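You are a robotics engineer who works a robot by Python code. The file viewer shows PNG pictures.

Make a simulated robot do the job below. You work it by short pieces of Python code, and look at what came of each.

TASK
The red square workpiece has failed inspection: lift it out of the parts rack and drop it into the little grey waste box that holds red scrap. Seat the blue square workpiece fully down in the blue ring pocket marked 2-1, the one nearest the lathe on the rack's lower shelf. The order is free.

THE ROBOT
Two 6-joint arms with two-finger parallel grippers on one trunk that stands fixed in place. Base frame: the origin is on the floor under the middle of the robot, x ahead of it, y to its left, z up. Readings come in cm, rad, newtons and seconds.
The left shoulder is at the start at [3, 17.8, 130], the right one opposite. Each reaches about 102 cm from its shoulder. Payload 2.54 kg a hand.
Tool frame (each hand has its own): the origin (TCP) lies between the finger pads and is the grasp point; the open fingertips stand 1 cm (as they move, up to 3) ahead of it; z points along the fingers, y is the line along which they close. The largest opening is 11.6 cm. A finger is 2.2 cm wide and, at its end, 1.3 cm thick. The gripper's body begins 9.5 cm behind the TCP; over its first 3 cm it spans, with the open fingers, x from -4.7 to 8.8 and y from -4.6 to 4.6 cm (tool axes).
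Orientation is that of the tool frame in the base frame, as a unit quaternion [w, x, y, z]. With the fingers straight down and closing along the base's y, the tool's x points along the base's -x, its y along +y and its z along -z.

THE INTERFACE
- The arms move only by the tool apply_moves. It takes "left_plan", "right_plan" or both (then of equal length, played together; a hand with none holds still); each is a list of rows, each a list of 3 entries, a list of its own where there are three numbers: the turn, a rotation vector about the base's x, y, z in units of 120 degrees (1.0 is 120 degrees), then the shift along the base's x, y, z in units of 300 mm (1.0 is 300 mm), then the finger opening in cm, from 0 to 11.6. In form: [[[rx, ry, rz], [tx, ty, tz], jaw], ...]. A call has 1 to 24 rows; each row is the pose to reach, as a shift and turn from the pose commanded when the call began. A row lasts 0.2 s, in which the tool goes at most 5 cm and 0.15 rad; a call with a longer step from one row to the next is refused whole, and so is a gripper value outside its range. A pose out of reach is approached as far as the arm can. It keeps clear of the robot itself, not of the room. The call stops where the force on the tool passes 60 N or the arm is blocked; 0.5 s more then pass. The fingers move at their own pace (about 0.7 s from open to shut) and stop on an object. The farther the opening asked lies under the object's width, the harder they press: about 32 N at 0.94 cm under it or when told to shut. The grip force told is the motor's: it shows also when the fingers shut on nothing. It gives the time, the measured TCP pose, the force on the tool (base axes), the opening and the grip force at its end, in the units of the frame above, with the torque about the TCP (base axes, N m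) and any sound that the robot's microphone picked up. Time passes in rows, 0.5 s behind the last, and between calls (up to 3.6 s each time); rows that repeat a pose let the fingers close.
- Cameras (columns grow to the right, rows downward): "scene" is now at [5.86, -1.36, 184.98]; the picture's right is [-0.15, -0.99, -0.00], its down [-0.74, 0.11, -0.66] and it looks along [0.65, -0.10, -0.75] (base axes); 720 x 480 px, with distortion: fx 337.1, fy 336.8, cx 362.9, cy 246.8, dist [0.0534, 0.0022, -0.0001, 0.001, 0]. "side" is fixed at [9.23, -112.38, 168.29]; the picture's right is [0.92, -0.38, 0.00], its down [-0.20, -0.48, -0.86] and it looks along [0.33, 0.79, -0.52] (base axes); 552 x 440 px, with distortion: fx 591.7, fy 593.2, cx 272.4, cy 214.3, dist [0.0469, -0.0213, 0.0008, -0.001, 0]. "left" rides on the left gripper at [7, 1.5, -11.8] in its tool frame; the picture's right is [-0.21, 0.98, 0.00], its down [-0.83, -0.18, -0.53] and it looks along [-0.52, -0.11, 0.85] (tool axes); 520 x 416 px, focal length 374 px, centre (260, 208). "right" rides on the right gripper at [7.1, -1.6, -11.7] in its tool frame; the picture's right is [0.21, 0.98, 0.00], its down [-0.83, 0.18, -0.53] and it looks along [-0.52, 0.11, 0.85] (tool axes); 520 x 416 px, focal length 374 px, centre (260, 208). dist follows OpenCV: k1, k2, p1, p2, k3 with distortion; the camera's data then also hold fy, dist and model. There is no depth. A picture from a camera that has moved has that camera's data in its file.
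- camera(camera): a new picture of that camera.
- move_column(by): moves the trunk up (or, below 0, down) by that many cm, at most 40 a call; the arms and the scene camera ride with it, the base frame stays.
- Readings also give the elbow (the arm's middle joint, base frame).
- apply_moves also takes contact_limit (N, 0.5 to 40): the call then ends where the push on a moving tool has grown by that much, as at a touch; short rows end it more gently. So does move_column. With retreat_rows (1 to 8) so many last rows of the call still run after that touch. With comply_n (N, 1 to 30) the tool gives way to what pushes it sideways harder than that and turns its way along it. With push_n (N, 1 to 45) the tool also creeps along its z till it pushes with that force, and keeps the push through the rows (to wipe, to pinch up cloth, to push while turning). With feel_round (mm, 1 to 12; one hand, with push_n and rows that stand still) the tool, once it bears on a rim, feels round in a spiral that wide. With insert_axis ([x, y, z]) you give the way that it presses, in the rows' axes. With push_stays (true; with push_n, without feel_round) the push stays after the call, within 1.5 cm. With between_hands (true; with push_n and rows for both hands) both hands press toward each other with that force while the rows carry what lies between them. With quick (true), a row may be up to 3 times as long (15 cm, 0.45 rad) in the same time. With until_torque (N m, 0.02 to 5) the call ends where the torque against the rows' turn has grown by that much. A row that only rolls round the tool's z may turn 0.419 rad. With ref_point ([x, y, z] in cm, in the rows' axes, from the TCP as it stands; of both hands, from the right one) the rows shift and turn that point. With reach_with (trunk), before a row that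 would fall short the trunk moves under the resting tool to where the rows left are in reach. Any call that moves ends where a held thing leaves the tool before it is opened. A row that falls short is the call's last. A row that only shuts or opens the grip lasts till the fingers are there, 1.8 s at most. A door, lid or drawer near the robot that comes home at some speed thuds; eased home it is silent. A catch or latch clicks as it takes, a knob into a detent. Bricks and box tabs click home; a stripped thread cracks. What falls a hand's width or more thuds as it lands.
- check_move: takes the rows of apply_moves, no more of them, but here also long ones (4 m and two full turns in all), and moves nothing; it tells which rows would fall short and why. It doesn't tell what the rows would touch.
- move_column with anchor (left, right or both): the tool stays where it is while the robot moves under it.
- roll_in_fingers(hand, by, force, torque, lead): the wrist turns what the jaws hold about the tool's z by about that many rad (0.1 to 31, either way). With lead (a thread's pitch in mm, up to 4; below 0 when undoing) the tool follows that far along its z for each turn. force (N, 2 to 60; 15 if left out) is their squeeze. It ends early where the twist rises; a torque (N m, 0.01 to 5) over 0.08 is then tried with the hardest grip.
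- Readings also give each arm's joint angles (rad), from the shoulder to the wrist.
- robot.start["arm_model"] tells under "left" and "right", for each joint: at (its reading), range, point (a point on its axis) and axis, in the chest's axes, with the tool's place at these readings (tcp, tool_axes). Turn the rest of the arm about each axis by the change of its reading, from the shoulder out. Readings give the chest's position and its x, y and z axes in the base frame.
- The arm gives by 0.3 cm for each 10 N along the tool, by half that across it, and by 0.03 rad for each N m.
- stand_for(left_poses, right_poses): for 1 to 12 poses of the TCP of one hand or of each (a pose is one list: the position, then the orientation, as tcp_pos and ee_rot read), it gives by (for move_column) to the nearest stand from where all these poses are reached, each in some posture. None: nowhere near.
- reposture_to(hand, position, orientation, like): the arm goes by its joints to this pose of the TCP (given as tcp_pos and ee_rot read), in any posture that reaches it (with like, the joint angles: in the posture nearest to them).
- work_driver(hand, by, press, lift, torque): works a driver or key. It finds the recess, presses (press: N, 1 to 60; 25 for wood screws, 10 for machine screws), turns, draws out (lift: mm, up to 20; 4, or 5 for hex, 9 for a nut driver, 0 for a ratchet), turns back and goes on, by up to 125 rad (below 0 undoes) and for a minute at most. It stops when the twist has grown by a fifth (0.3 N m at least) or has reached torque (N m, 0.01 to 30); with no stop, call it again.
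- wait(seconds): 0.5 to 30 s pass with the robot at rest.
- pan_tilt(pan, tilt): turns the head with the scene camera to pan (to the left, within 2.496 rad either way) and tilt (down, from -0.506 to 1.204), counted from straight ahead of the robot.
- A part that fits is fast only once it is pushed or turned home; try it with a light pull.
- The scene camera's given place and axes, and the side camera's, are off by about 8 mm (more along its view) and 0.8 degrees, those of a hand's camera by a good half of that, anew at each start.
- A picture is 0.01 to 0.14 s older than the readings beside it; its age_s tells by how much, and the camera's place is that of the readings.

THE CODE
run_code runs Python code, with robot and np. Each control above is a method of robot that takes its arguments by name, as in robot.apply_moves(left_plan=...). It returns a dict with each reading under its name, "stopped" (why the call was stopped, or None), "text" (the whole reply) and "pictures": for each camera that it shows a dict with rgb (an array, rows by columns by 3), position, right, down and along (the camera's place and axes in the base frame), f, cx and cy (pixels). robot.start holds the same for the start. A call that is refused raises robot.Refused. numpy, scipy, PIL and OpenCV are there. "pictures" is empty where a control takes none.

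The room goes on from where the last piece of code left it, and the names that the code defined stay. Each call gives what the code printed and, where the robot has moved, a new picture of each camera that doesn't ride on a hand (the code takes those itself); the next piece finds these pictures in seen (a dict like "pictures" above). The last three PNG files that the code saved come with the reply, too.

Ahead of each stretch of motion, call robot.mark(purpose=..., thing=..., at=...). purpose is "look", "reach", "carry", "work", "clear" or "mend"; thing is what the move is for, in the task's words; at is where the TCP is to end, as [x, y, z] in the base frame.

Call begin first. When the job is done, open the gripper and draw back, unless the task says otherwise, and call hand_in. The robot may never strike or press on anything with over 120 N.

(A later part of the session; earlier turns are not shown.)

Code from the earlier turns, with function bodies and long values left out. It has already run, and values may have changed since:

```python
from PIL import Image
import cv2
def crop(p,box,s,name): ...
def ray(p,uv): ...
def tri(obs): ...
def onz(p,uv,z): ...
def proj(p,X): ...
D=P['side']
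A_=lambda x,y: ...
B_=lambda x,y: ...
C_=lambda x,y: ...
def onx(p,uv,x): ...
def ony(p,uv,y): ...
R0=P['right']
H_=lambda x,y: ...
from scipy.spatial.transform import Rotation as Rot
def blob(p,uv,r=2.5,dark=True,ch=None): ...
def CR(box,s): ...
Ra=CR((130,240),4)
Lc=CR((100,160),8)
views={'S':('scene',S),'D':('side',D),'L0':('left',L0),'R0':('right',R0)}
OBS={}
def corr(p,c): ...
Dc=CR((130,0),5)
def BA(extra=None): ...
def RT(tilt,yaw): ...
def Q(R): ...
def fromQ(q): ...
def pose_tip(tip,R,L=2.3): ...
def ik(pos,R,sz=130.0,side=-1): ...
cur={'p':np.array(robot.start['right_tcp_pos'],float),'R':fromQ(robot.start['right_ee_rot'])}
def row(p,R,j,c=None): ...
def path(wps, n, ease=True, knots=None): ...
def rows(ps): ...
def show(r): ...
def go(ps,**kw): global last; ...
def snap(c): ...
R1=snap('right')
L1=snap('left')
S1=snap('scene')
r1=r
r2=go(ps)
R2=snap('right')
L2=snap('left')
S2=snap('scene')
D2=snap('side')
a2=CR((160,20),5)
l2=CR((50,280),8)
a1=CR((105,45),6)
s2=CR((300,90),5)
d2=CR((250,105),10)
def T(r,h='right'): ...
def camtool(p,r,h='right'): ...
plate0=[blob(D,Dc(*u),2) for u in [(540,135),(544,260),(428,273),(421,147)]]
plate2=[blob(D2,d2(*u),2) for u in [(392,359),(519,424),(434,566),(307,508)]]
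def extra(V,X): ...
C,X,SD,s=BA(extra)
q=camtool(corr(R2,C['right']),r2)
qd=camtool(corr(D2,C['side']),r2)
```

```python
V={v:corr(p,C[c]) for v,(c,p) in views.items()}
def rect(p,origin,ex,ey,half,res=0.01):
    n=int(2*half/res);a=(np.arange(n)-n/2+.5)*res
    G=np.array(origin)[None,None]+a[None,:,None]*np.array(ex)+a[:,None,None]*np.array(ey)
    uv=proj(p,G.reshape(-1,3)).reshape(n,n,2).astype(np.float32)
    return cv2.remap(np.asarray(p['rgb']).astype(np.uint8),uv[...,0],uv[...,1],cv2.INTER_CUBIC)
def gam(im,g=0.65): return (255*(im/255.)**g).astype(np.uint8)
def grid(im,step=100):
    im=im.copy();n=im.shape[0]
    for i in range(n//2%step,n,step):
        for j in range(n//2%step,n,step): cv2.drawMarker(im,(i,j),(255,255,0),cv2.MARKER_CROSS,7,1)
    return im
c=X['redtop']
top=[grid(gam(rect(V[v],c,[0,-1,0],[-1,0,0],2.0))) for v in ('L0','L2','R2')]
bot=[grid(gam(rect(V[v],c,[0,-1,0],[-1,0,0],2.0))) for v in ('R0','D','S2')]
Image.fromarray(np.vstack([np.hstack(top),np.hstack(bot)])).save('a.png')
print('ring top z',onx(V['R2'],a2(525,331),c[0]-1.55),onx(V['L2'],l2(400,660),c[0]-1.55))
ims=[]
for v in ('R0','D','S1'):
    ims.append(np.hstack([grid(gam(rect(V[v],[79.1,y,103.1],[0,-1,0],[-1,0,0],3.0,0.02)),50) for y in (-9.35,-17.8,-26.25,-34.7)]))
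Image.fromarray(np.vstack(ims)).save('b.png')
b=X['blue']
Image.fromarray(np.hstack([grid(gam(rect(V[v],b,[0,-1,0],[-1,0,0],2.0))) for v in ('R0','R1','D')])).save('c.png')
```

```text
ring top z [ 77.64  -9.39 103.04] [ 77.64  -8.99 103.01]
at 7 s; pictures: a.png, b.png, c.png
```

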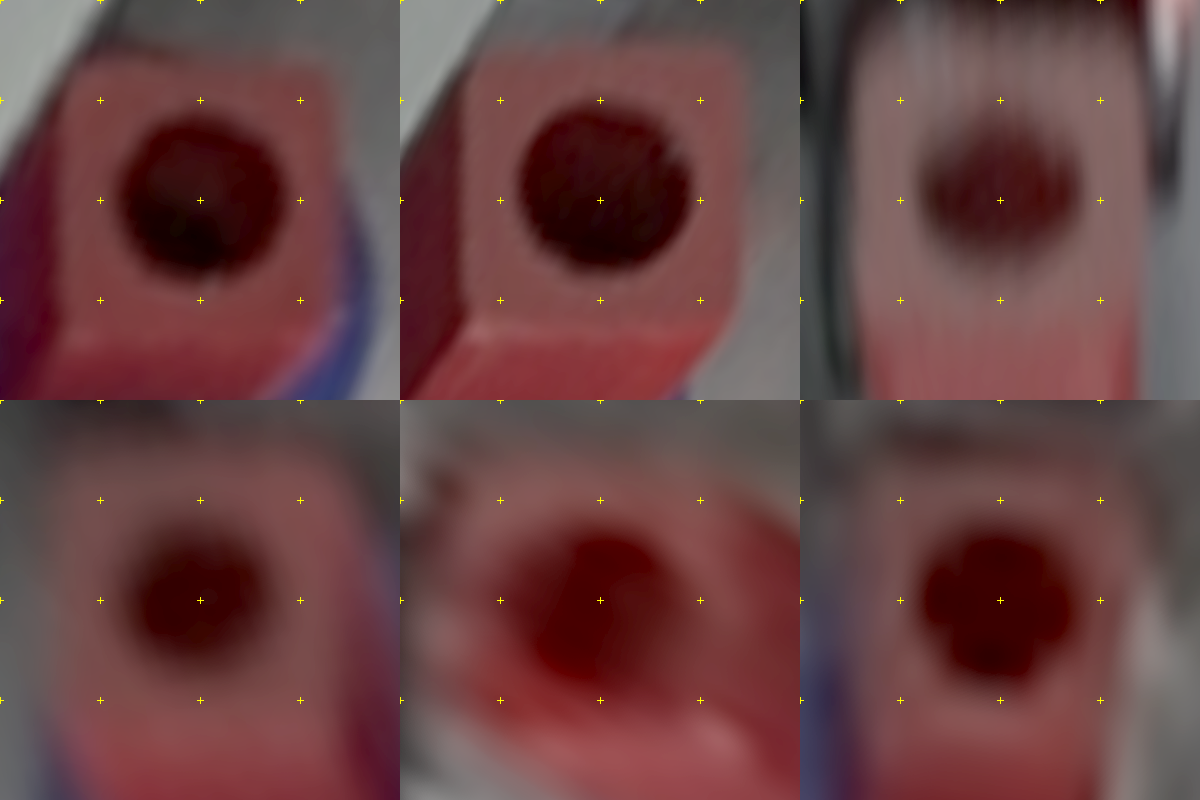

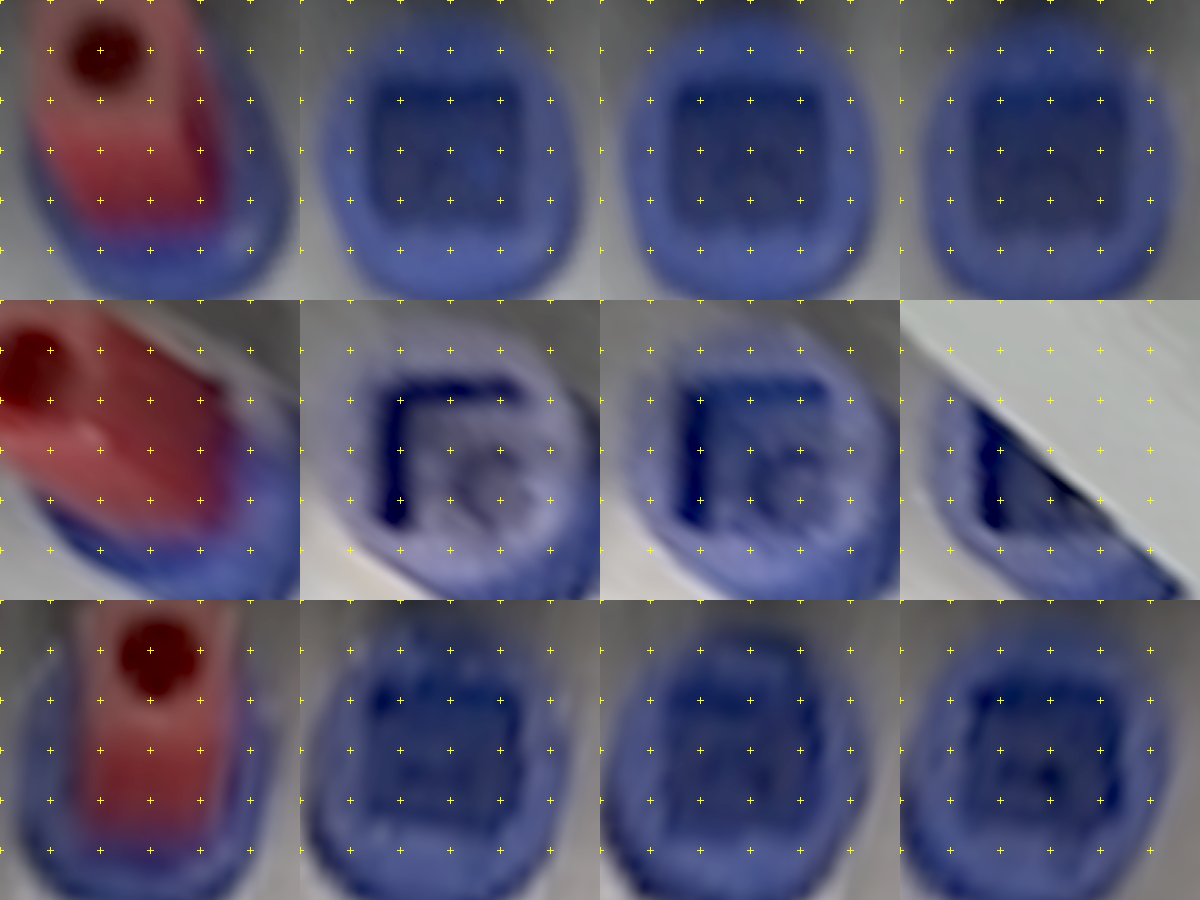

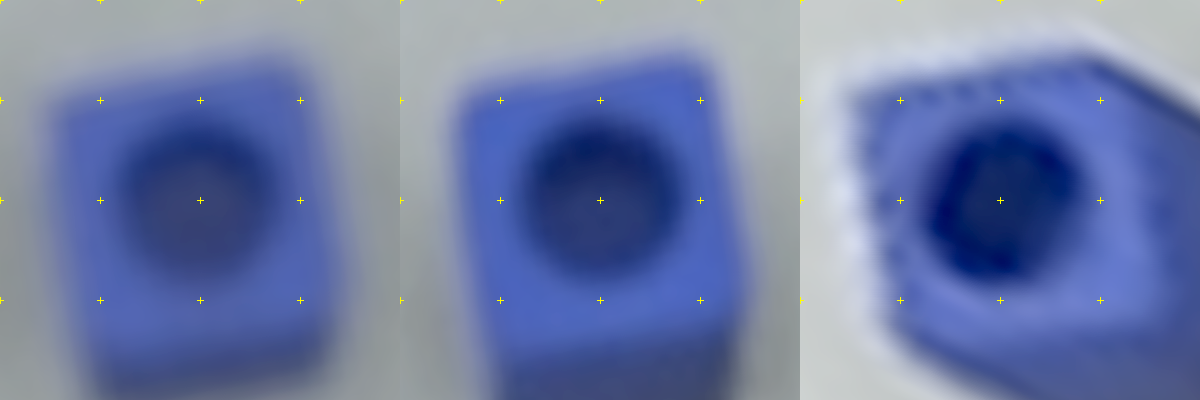

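```python
print(L1['position'],L2['position'],L1['along']*100,L2['along']*100)
G=np.array([78.15,-9.3,105.72])
robot.mark(purpose='reach',thing='red square workpiece',at=list(map(float,G)))
pre=G+np.array([-1.5,0,0.62])
r3=go(path([(pre,RT(57,0),4.6)],8))
R3=snap('right');L3=snap('left');S3=snap('scene');D3=snap('side')
crop(R3,(0,0,520,416),2,'a.png');crop(L3,(30,270,190,416),7,'b.png');crop(D3,(290,115,410,215),10,'c.png')
```

```text
[ 53.06   9.93 123.3 ] [ 53.2   10.03 123.2 ] [ 52.05 -11.35 -84.63] [ 52.08 -11.33 -84.62]
stopped None
time_s: 9.3
right_tcp_pos: [76.67, -9.16, 106.23]
right_ee_rot: [0.477, 0.001, 0.879, 0.001]
right_wrist_force: [0.1, 0.7, -0.2]
right_moment: [0.01, 0.0, -0.02]
right_opening: 4.63
right_grasp_force: 0.0
right_joint angles: [-0.162, 0.499, 0.0, 2.199, -0.248, 0.593, 0.297]
right_elbow: [19.69, -15.19, 138.99]
right joints allow a turn about the tool's z of: [2.618, -3.316]
trunk travel left (down, up): [-12.8, 41.2]
chest position: [0.38, -0.04, 107.89]
left [60.09, 8.45, 111.52]
at 9 s; pictures: scene, side, a.png, b.png, c.png
```

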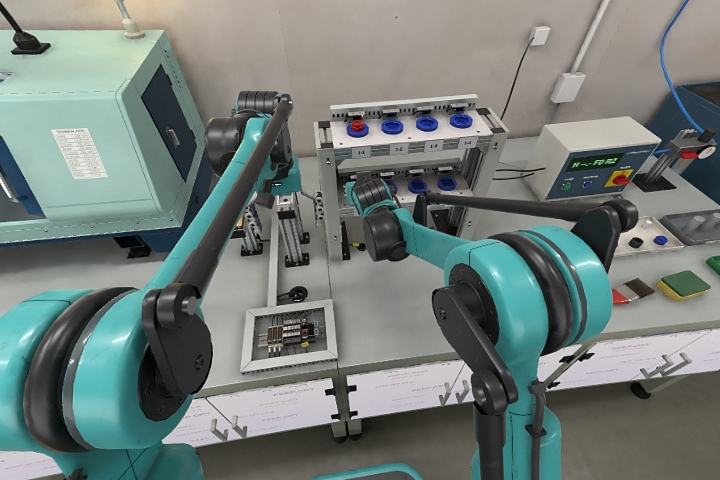

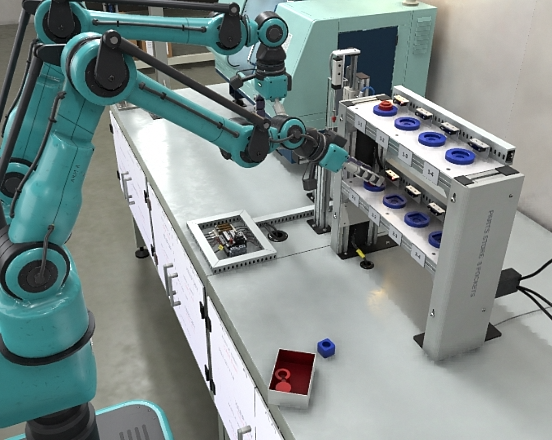

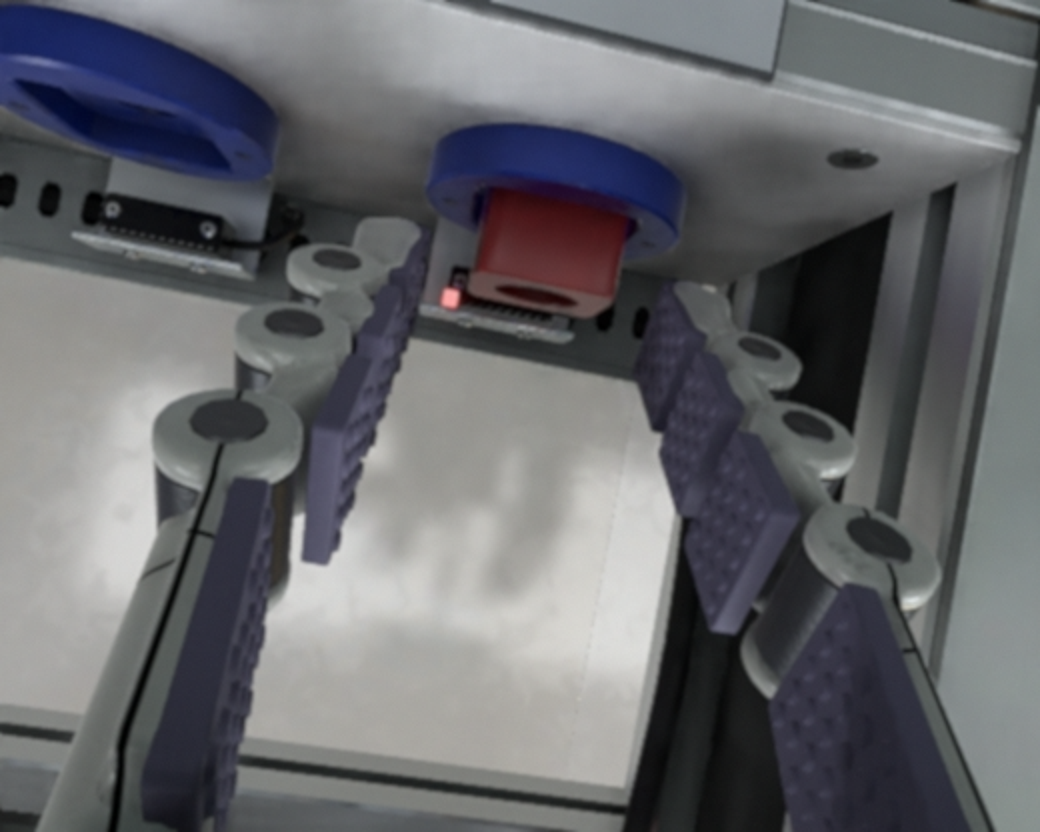

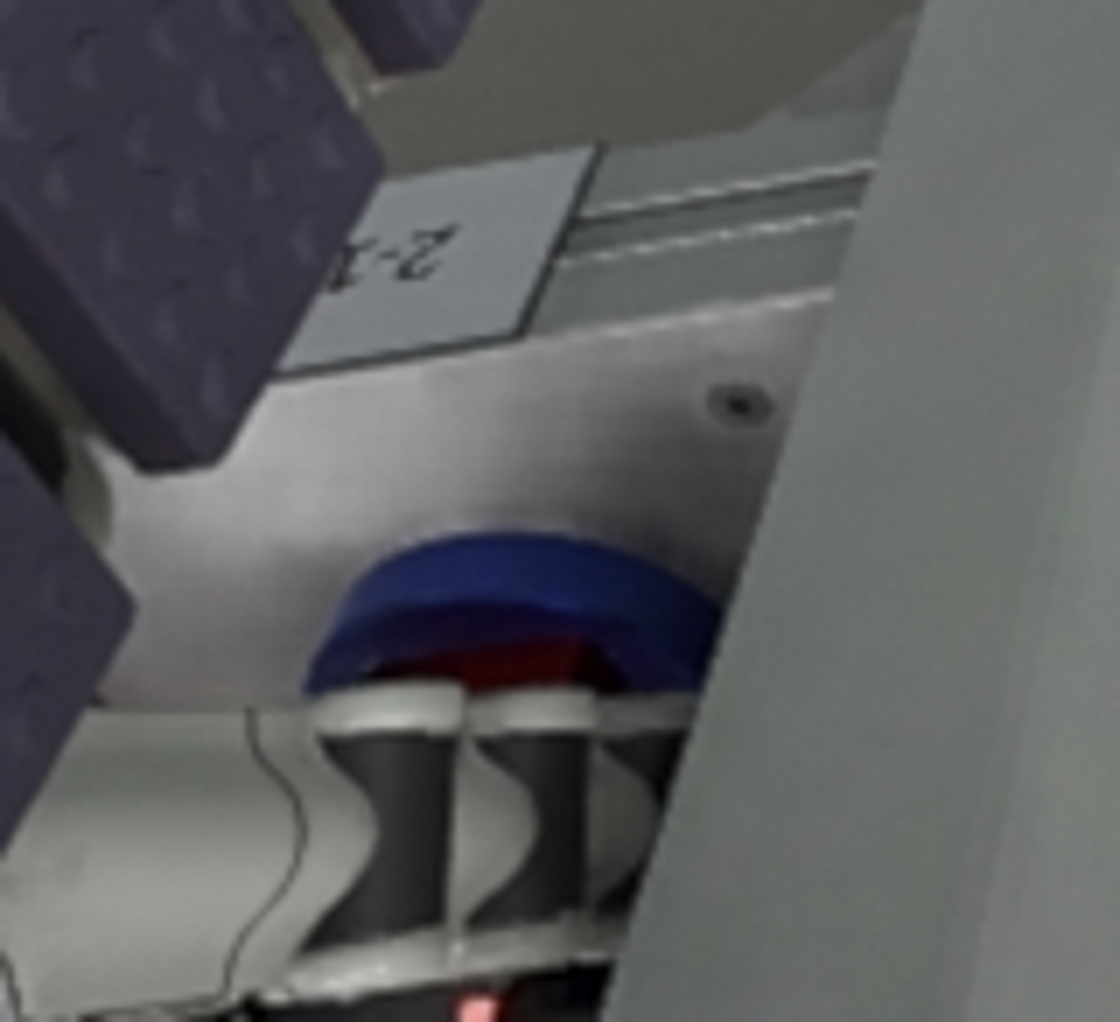

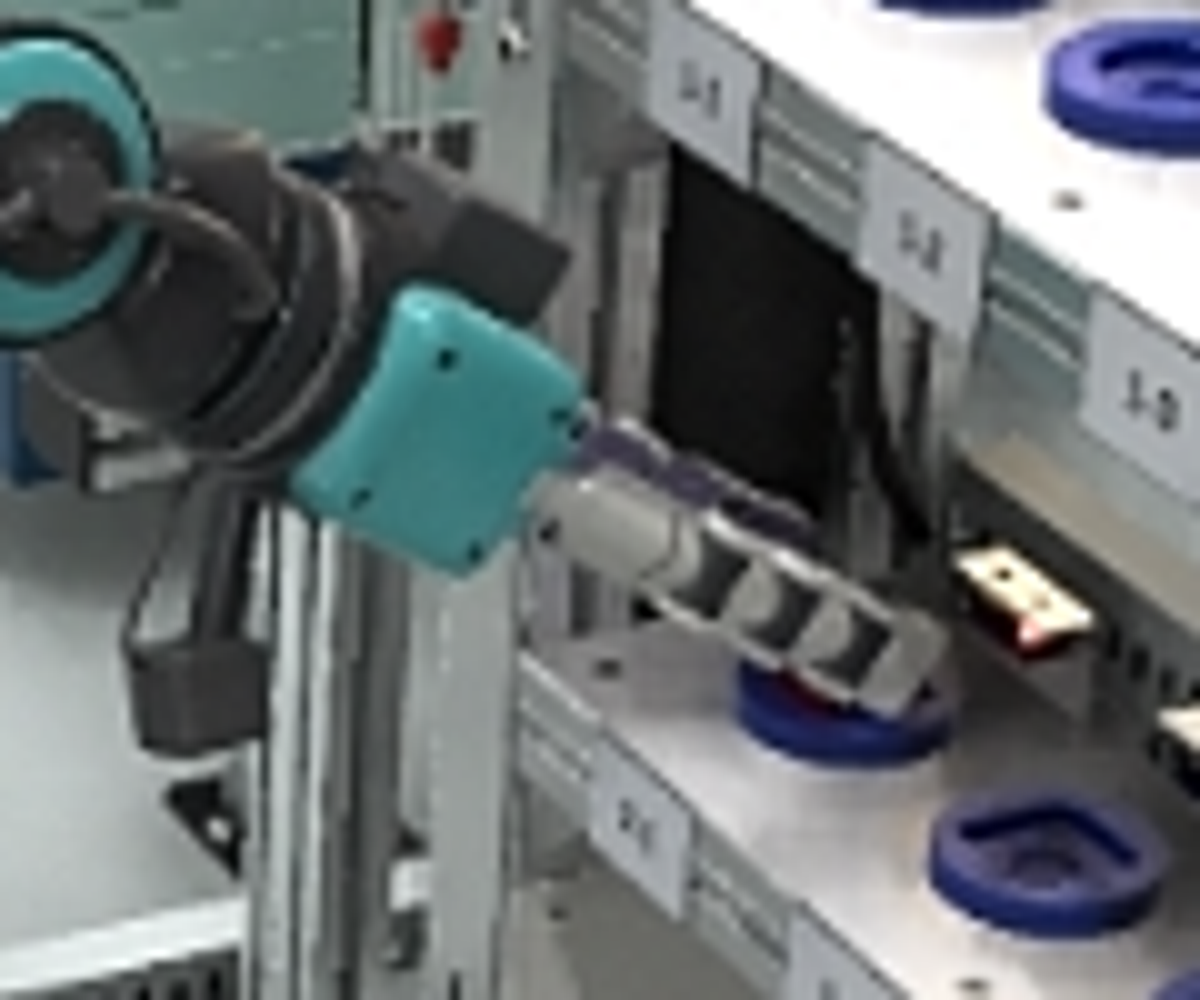

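```python
qs=[camtool(corr(p,C['right']),r) for p,r in [(R0,robot.start),(R1,r1),(R2,r2),(R3,r3)]]
Mpos=np.mean([q['position'] for q in qs],0);Mrot=Rot.from_matrix([np.stack([q['right'],q['down'],q['along']],1) for q in qs]).mean()
print(Mpos,[q['position'] for q in qs])
def intool(p):
    q=dict(p);q['position']=Mpos;q['right'],q['down'],q['along']=Mrot.as_matrix().T;return q
def atpose(p,t,R):
    q=dict(p);q['position']=np.array(t)+R.apply(Mpos);q['right'],q['down'],q['along']=(R*Mrot).as_matrix().T;return q
V2=atpose(R2,[66,-9.35,110.5],RT(57,0));V3=atpose(R3,pre,RT(57,0));pre3=pre.copy()
print('screw',tri([(V2,OBS['screw lo L']['R2']),(V3,blob(R3,H_(853,158),13))]))
print('lab',tri([(V2,a2(779,160)),(V3,H_(773,77))]))
print('hole',tri([(V2,a2(497,473)),(V3,H_(536,295))]),onx(V3,H_(536,295),79.2))
print('ring top',onx(V3,H_(560,200),77.65))
print('tips',[ony(V3,a2(*u),y) for u,y in [((864,606),-9.3+2.315)]],[pre+RT(57,0).apply(onx(intool(R3),a2(*u),1.1)) for u in [(268,478),(864,606)]])
Image.fromarray(grid(gam(rect(V3,[77.8,-9.3,103.6],[0,-1,0],[0,0,-1],3.0,0.006)),167)).save('a.png')
```

```text
[  6.    -1.6  -11.29] [array([  6.13,  -1.63, -11.28]), array([  5.98,  -1.53, -11.19]), array([  5.95,  -1.57, -11.33]), array([  5.96,  -1.68, -11.38])]
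screw (array([ 75.48,  -5.01, 102.09]), [0.027465251609041914, 0.027465251609080595])
lab (array([ 73.91,  -7.15, 101.91]), [0.003373980095462391, 0.003373980095466124])
hole (array([ 79.67,  -9.27, 104.52]), [0.0014875402511091535, 0.0014875402511031544]) [ 79.2   -9.32 104.61]
ring top [ 77.65  -9.36 103.07]
tips [array([ 78.09,  -6.99, 104.05])] [array([ 78.18, -11.69, 104.03]), array([ 78.19,  -6.96, 104.03])]
at 9 s; pictures: a.png
```

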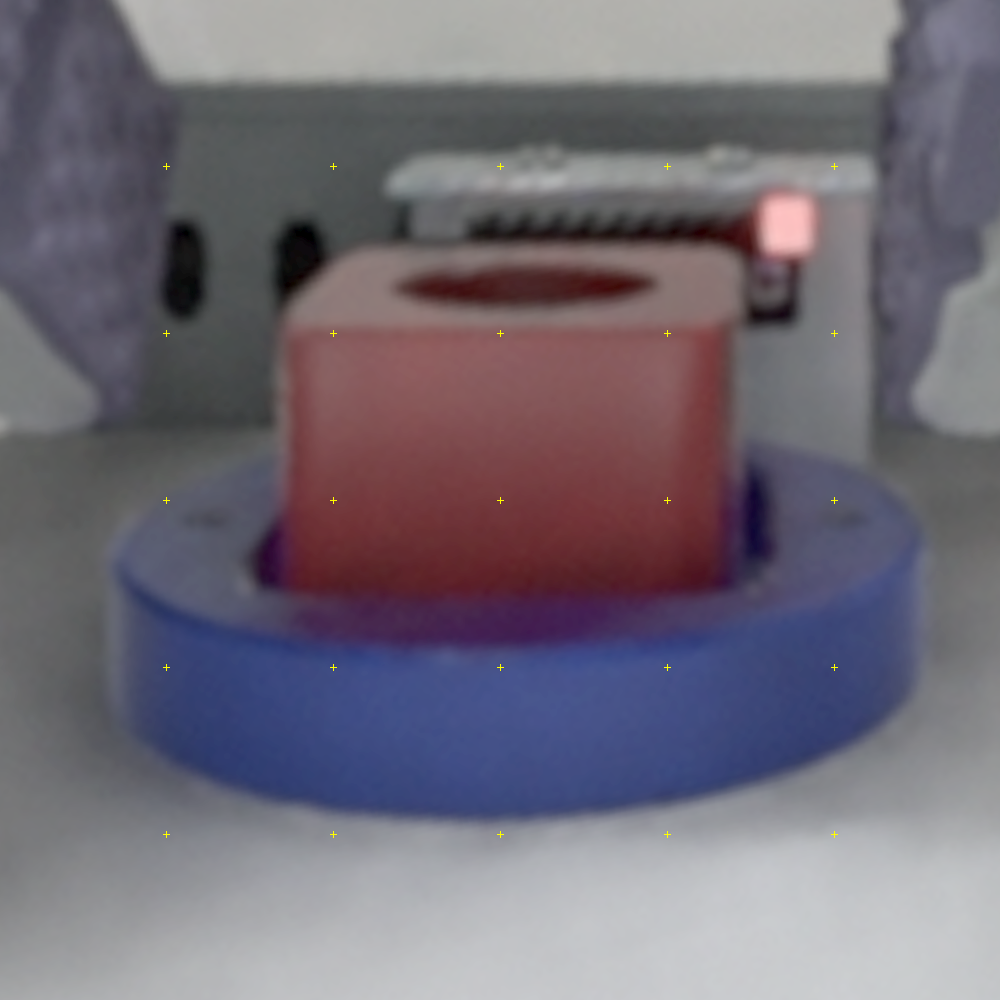

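```python
G=np.array([78.35,-9.32,105.7])
robot.mark(purpose='reach',thing='red square workpiece',at=list(map(float,G)))
ps=path([(G,RT(57,0),3.9)],3)+[(G,RT(57,0),2.15)]
r4=go(ps)
R4=snap('right');L4=snap('left');D4=snap('side')
crop(R4,(150,30,400,230),5,'a.png');crop(D4,(290,115,410,215),10,'c.png')
```

```text
stopped None
time_s: 10.9
right_tcp_pos: [78.11, -9.29, 105.78]
right_ee_rot: [0.477, 0.001, 0.879, 0.0]
right_wrist_force: [0.1, -0.1, 1.1]
right_moment: [0.04, -0.01, 0.01]
right_opening: 2.82
right_grasp_force: 18.6
right_joint angles: [-0.157, 0.548, 0.0, 2.189, -0.237, 0.593, 0.286]
right_elbow: [21.13, -14.79, 138.18]
right joints allow a turn about the tool's z of: [2.618, -3.316]
trunk travel left (down, up): [-12.8, 41.2]
chest position: [0.39, -0.04, 107.89]
left [60.11, 8.45, 111.51]
at 11 s; pictures: scene, side, a.png, c.png
```

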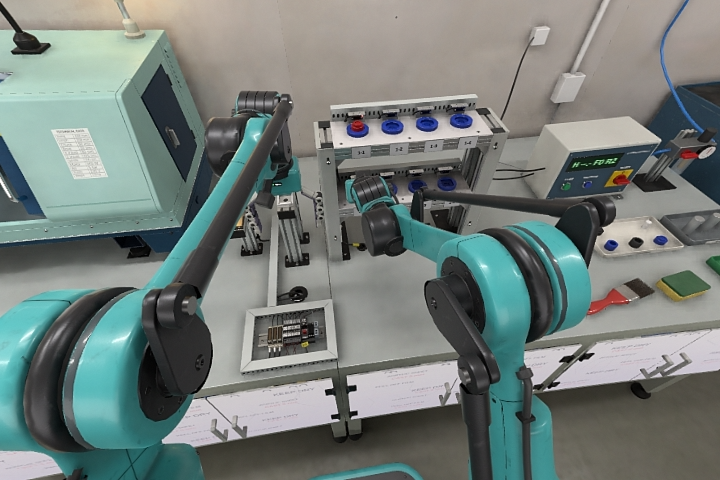

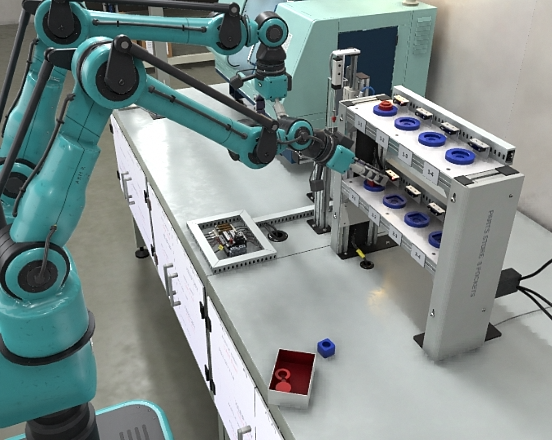

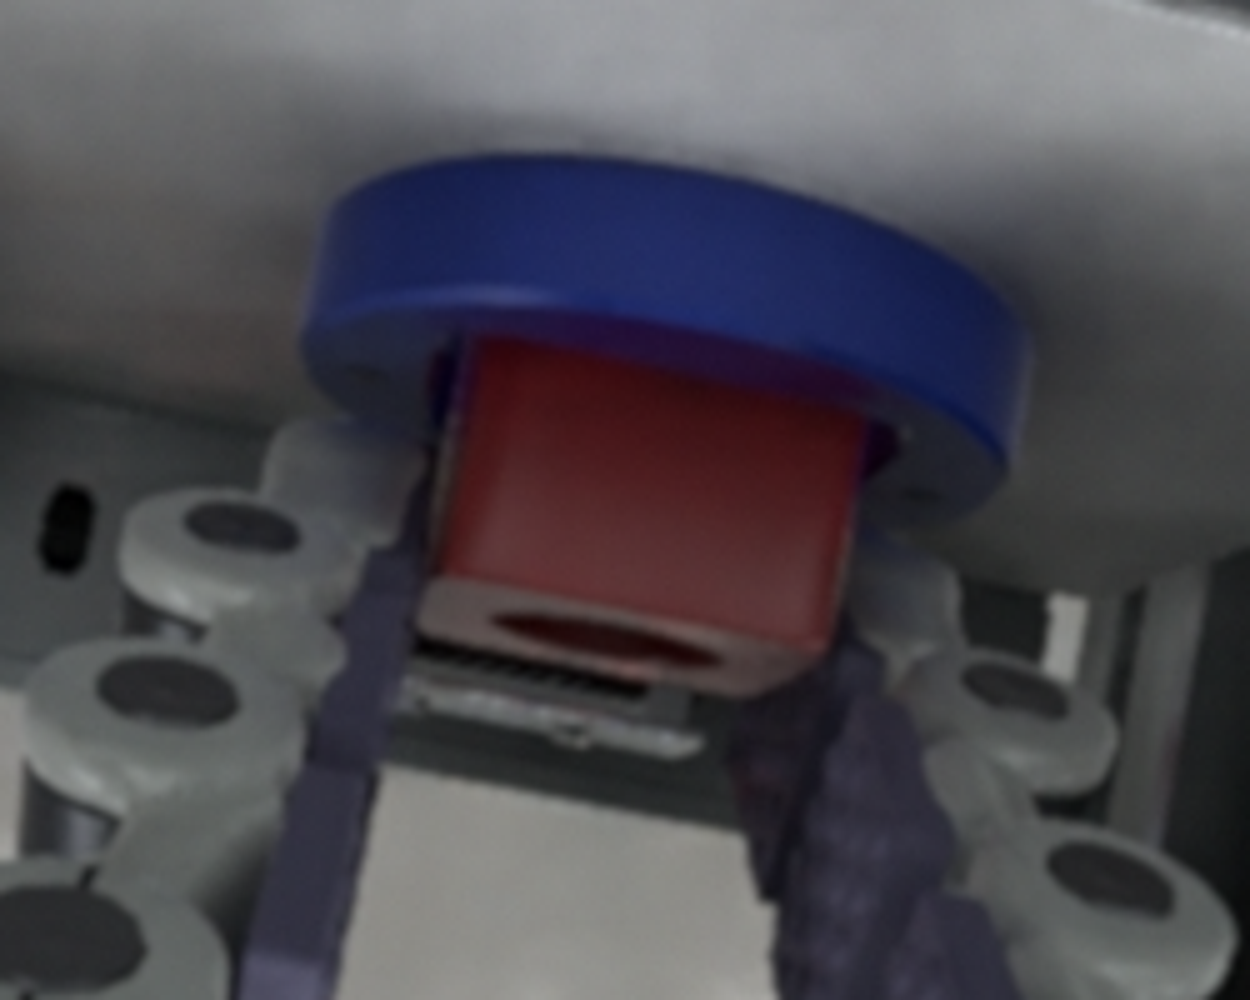

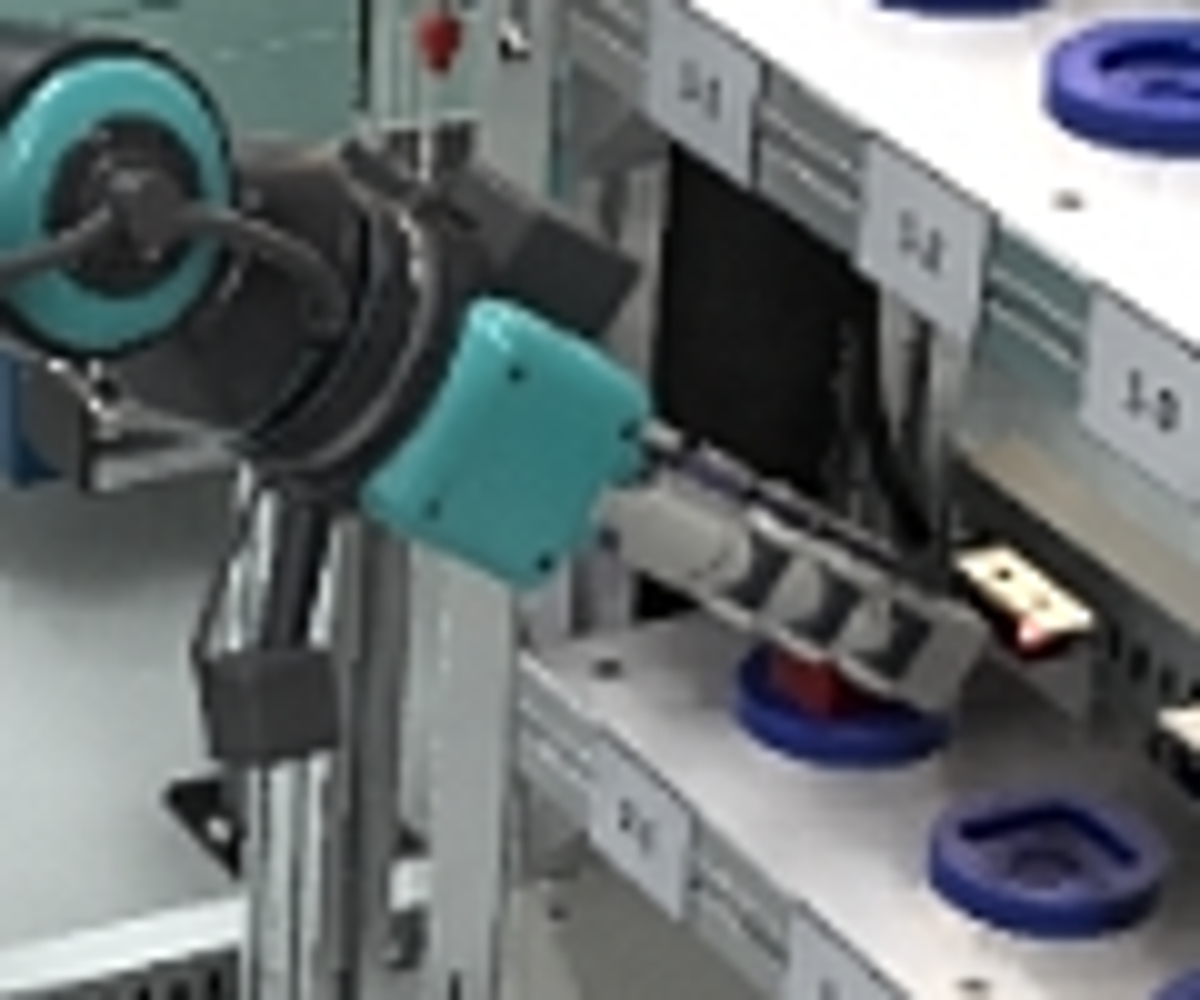

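```python
print('scrap',onz(V['R1'],a1(329,254),81.0),onz(V['R1'],a1(498,358),81.0))
held=RT(57,0).inv().apply(np.array([79.3,-9.32,103.57])-G);print('held centre in tool',held)
Rb_=RT(35,-70);Pb=np.array([46.0,-37.9,84.2])-Rb_.apply(held);print(Pb,ik(Pb,Rb_,108))
j=2.15;R57=RT(57,0)
lift=[(G+[0,0,0.35],R57,j),(G+[0,0,0.9],R57,j),(G+[-0.2,0,1.45],R57,j),(G+[-1.2,0,1.9],R57,j)]
save=dict(cur);cur.update(p=lift[-1][0])
W=[([73,-9.4,108.0],R57,j),([66,-11.5,107.3],RT(55,-8),j),([54.5,-25,99.5],RT(45,-42),j),(Pb+[0.3,0.8,4.5],RT(36,-67),j),(Pb,Rb_,j)]
def path2(W,n,v0=0.35,v1=0.1):
    full=path(W,2000,ease=False)
    tt=np.linspace(0,1,401);v=np.minimum(v0+(1-v0)*np.sin(np.clip(tt/0.2,0,1)*np.pi/2)**2,v1+(1-v1)*np.sin(np.clip((1-tt)/0.35,0,1)*np.pi/2)**2)
    c=np.r_[0,np.cumsum((v[1:]+v[:-1])/2)];t=np.interp(np.arange(1,n+1)/n,tt,c/c[-1])
    return [full[int(round(a*2000))-1] for a in t]
ps=lift+path2(W,20);cur.update(save)
def steps(ps):
    a=[(cur['p'],cur['R'])]+[(p[0],p[1]) for p in ps]
    return np.array([[np.linalg.norm(y[0]-x[0]),(y[1]*x[1].inv()).magnitude()] for x,y in zip(a,a[1:])])
st=steps(ps);print(st.max(0)*100)
ck=robot.check_move(right_plan=rows(ps))['text'];print(ck)
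if 'every row' in ck and st[:,0].max()<5 and st[:,1].max()<0.15:
    robot.mark(purpose='carry',thing='red square workpiece to the grey waste box',at=list(map(float,Pb)))
    r5=go(ps)
    R5=snap('right');L5=snap('left');D5=snap('side');S5=snap('scene')
    crop(R5,(0,0,520,416),2,'a.png');crop(L5,(50,280,170,416),8,'b.png');crop(D5,(220,270,370,420),7,'c.png')
```

```text
scrap [ 42.34 -40.97  81.  ] [ 43.59 -37.68  81.  ]
held centre in tool [1.27 0.   1.96]
[ 45.97 -37.82  86.53] [ 0.18  0.57  2.84 -0.54  1.28  1.13  2.27]
[393.2   11.19]
every row is in reach
stopped None
time_s: 16.5
right_tcp_pos: [45.85, -37.81, 86.45]
right_ee_rot: [0.247, 0.547, 0.781, -0.173]
right_wrist_force: [-0.6, 0.0, -0.2]
right_moment: [0.0, -0.01, 0.01]
right_opening: 2.82
right_grasp_force: 18.9
right_joint angles: [0.175, 0.562, 0.0, 2.848, -0.548, 1.276, 1.131]
right_elbow: [21.59, -21.25, 138.25]
right joints allow a turn about the tool's z of: [1.745, -4.014]
trunk travel left (down, up): [-12.8, 41.2]
chest position: [0.29, -0.1, 107.99]
left [60.1, 8.39, 111.52]
at 16 s; pictures: scene, side, a.png, b.png, c.png
```

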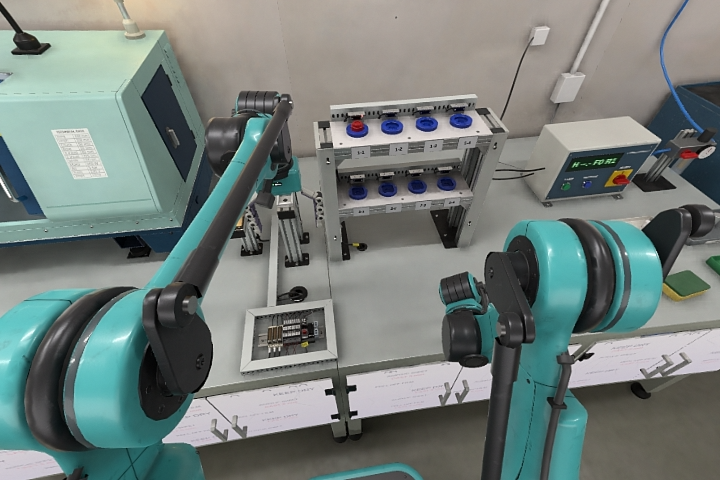

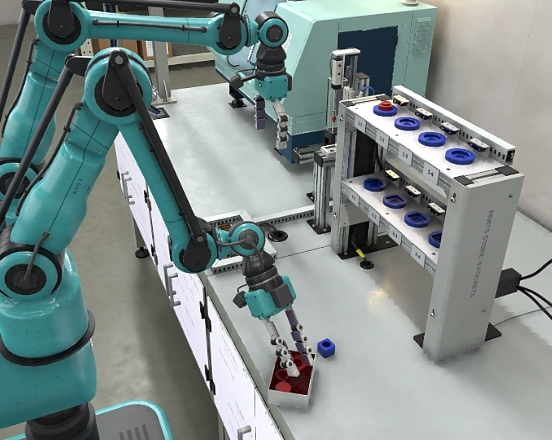

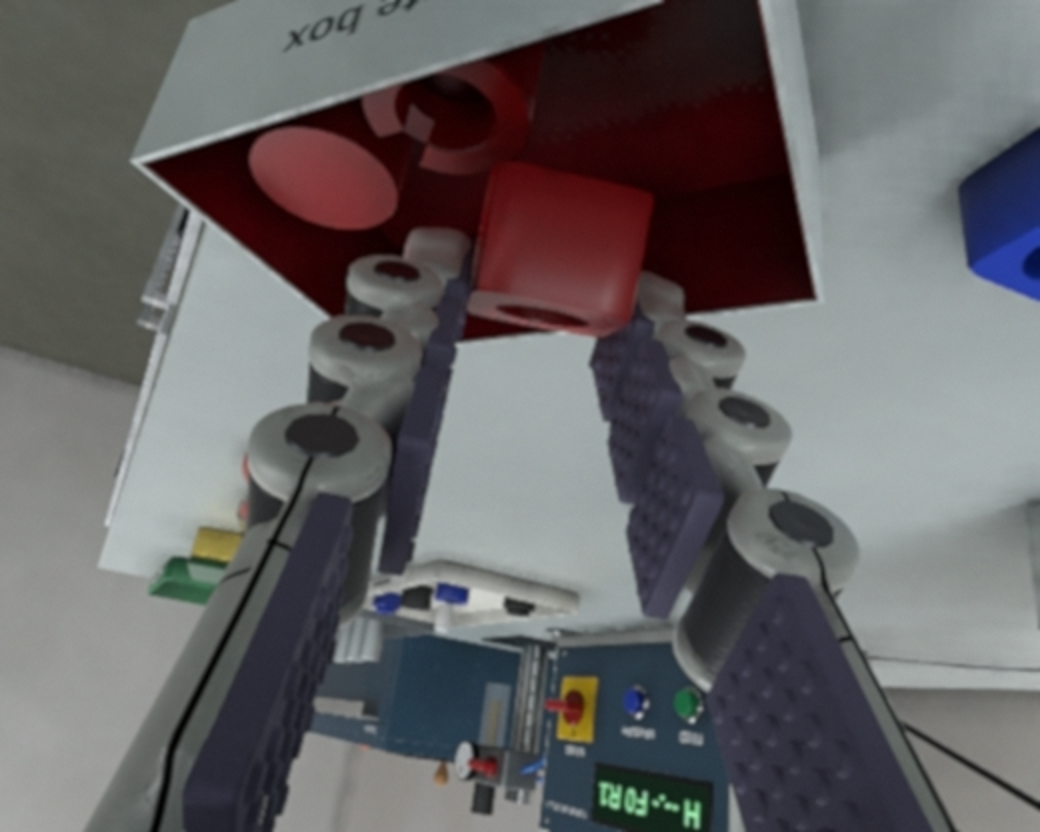

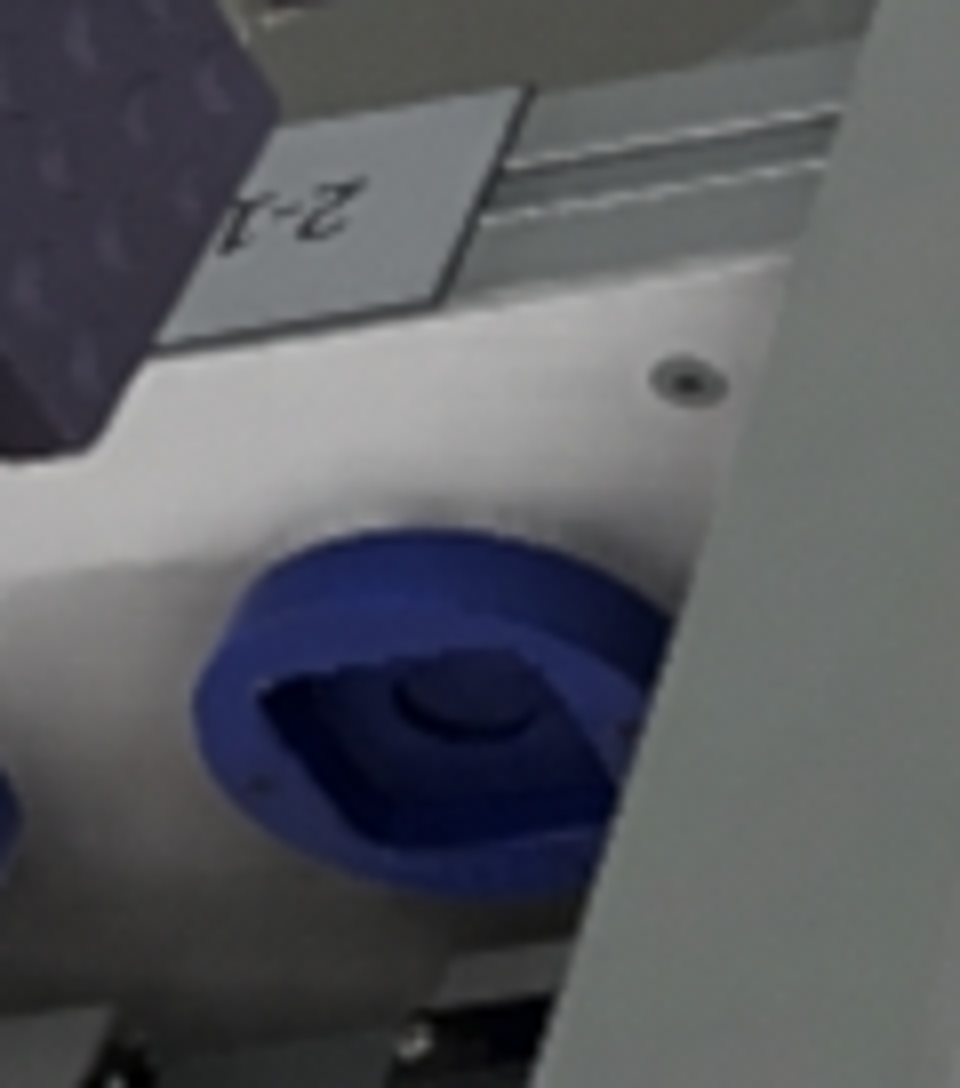

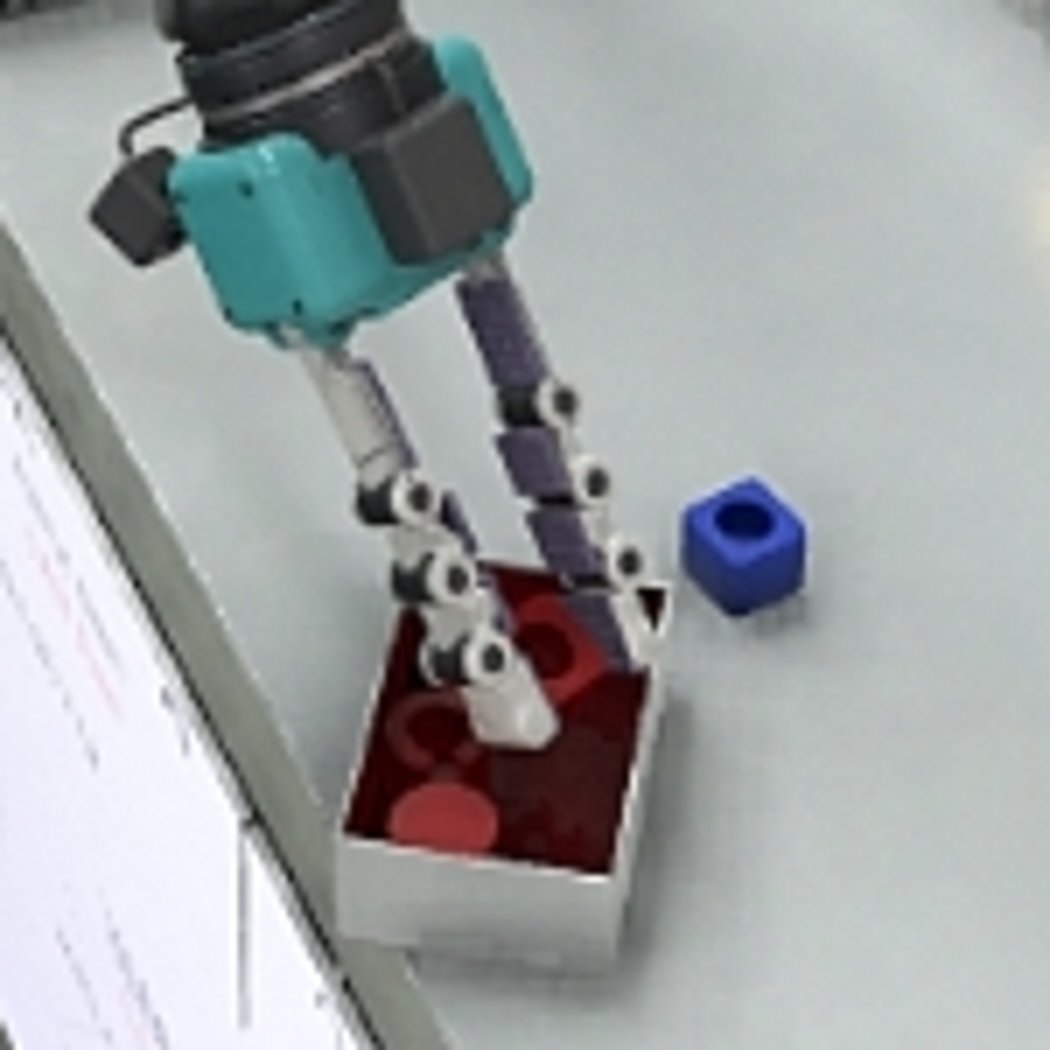

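```python
V5=atpose(R5,Pb,Rb_);V5m=corr(R5,C['right'])
print(V5['position'],V5m['position'])
for W_ in (V5,V5m):
    print('disc',tri([(V['R1'],a1(329,254)),(W_,H_(323,177)),(V['D'],C_(267,540))]))
    print('ring',tri([(V['R1'],a1(498,358)),(W_,H_(446,113)),(V['D'],C_(262,433))]))
    print('box1',tri([(V['R1'],OBS['box1']['R1']),(W_,H_(817,301)),(V['D'],OBS['box1']['D'])]))
    print('box3',tri([(V['R1'],OBS['box3']['R1']),(W_,H_(136,162)),(V['D'],OBS['box3']['D'])]))
    print('blue corner',onz(W_,H_(968,267),82.4),onz(W_,H_(959,186),80.4))
print('blue bottom corner from side',onz(V['D'],C_(604,243),82.4),ony(V['D'],C_(601,305),onz(V['D'],C_(604,243),82.4)[1]))
VL=corr(L5,C['left'])
Image.fromarray(grid(gam(rect(VL,[79.2,-9.32,103.05],[0,-1,0],[-1,0,0],3.0,0.01),0.5))).save('a.png')
V5r=atpose(R5,G,R57);V4=atpose(R4,G,R57)
Image.fromarray(np.hstack([grid(gam(rect(v,[77.8,-9.32,103.6],[0,-1,0],[0,0,-1],2.5,0.00833)),120) for v in (V4,V5r)])).save('b.png')
```

```text
[ 40.57 -27.66  92.34] [ 40.32 -27.62  92.29]
disc (array([ 41.89, -40.6 ,  82.59]), [0.06625830710474918, 0.11301345959861388, 0.07663865770304022])
ring (array([ 43.15, -37.46,  82.59]), [0.0961111174597892, 0.1571545229122767, 0.0649239617096993])
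box1 (array([ 50.87, -36.12,  83.81]), [0.07183451390253626, 0.08233306158685723, 0.01412041272191546])
box3 (array([ 38.75, -40.89,  83.73]), [0.05715075960073322, 0.13328243343418267, 0.08020535029856095])
blue corner [ 53.88 -34.77  82.4 ] [ 53.8  -34.69  80.4 ]
disc (array([ 41.79, -40.6 ,  82.61]), [0.05792409337966416, 0.07599239941494894, 0.029504049870274916])
ring (array([ 43.06, -37.47,  82.6 ]), [0.006156379516175984, 0.022344336795977433, 0.026079144453510075])
box1 (array([ 50.82, -36.14,  83.76]), [0.001939615458573814, 0.0661172473573646, 0.06515330905009957])
box3 (array([ 38.65, -40.88,  83.76]), [0.030996999776577463, 0.043520805927049475, 0.014017262433396637])
blue corner [ 53.54 -34.73  82.4 ] [ 53.47 -34.67  80.4 ]
blue bottom corner from side [ 53.79 -34.85  82.4 ] [ 53.81 -34.85  80.25]
at 16 s; pictures: a.png, b.png
```

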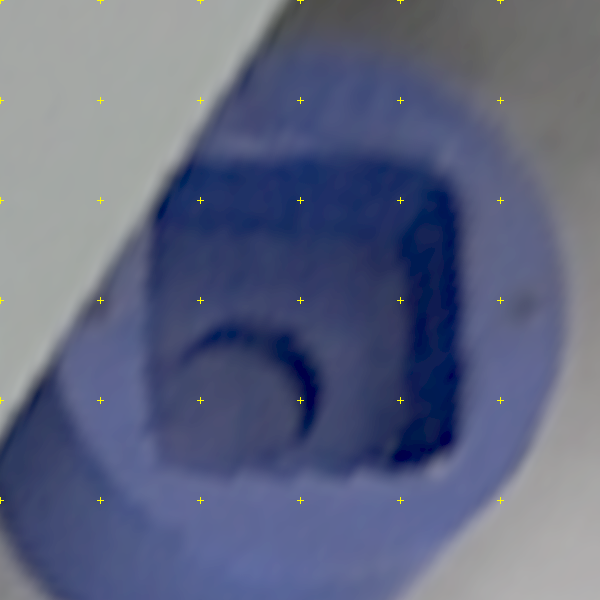

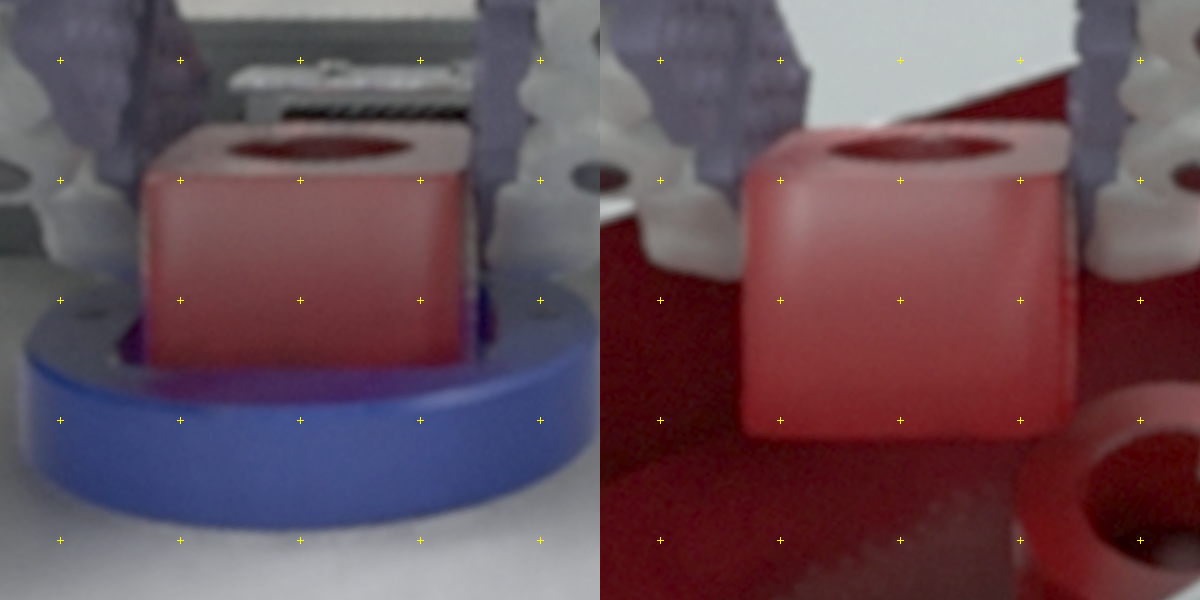

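```python
Pd=Pb+[0.68,1.0,0.2]
YB=-79.5;RB=RT(57,YB);fw=np.array([np.cos(np.radians(YB)),np.sin(np.radians(YB)),0])
Gb=np.array([54.85,-33.35,82.4])-0.95*fw+[0,0,1.1]
preb=Gb-3.0*fw+[0,0,3.0]
print(Gb,preb,ik(Gb,RB,108),ik(preb,RB,108))
robot.mark(purpose='carry',thing='red square workpiece into the grey waste box',at=list(map(float,Pd)))
r6=go([((Pb+Pd)/2,Rb_,2.15),(Pd,Rb_,2.15),(Pd,Rb_,4.2)])
R6=snap('right')
ps=path([(Pd+[0.2,1.3,3.2],RT(37,-71),4.2),([51.5,-31.3,89.6],RT(49,-77),4.2),(preb,RB,4.2)],9)
st=steps(ps);print(st.max(0)*100)
ck=robot.check_move(right_plan=rows(ps+[(Gb,RB,4.2)]))['text'];print(ck)
crop(R6,(0,0,520,416),2,'b.png')
if 'every row' in ck and r6['right_opening']>3.9:
    robot.mark(purpose='reach',thing='blue square workpiece',at=list(map(float,Gb)))
    r7=go(ps)
    R7=snap('right');D7=snap('side')
    crop(R7,(0,0,520,416),2,'a.png');crop(D7,(220,270,370,420),7,'c.png')
```

```text
[ 54.68 -32.42  83.5 ] [ 54.13 -29.47  86.5 ] [-0.12  0.96  2.86 -0.99  1.51  1.53  1.89] [-0.18  0.88  2.8  -0.99  1.57  1.57  1.92]
stopped None
time_s: 17.3
right_tcp_pos: [46.46, -36.79, 86.7]
right_ee_rot: [0.247, 0.547, 0.781, -0.174]
right_wrist_force: [-0.2, -0.5, -0.6]
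right_moment: [0.01, 0.04, 0.03]
right_opening: 4.21
right_grasp_force: 0.0
right_joint angles: [0.147, 0.559, 0.0, 2.829, -0.555, 1.293, 1.157]
right_elbow: [21.71, -20.39, 137.96]
right joints allow a turn about the tool's z of: [1.745, -4.014]
trunk travel left (down, up): [-12.8, 41.2]
chest position: [0.3, -0.09, 107.99]
left [60.11, 8.39, 111.52]
[219.74   7.95]
every row is in reach
stopped None
time_s: 19.6
right_tcp_pos: [53.86, -29.45, 86.42]
right_ee_rot: [0.368, 0.563, 0.675, -0.303]
right_wrist_force: [0.0, 0.3, 0.0]
right_moment: [-0.03, 0.05, -0.02]
right_opening: 4.21
right_grasp_force: 0.1
right_joint angles: [-0.183, 0.866, 0.0, 2.808, -0.995, 1.567, 1.58]
right_elbow: [29.34, -12.7, 130.86]
right joints allow a turn about the tool's z of: [1.396, -4.538]
trunk travel left (down, up): [-12.8, 41.2]
chest position: [0.33, -0.05, 107.99]
left [60.09, 8.44, 111.53]
at 20 s; pictures: scene, side, b.png, a.png, c.png
```

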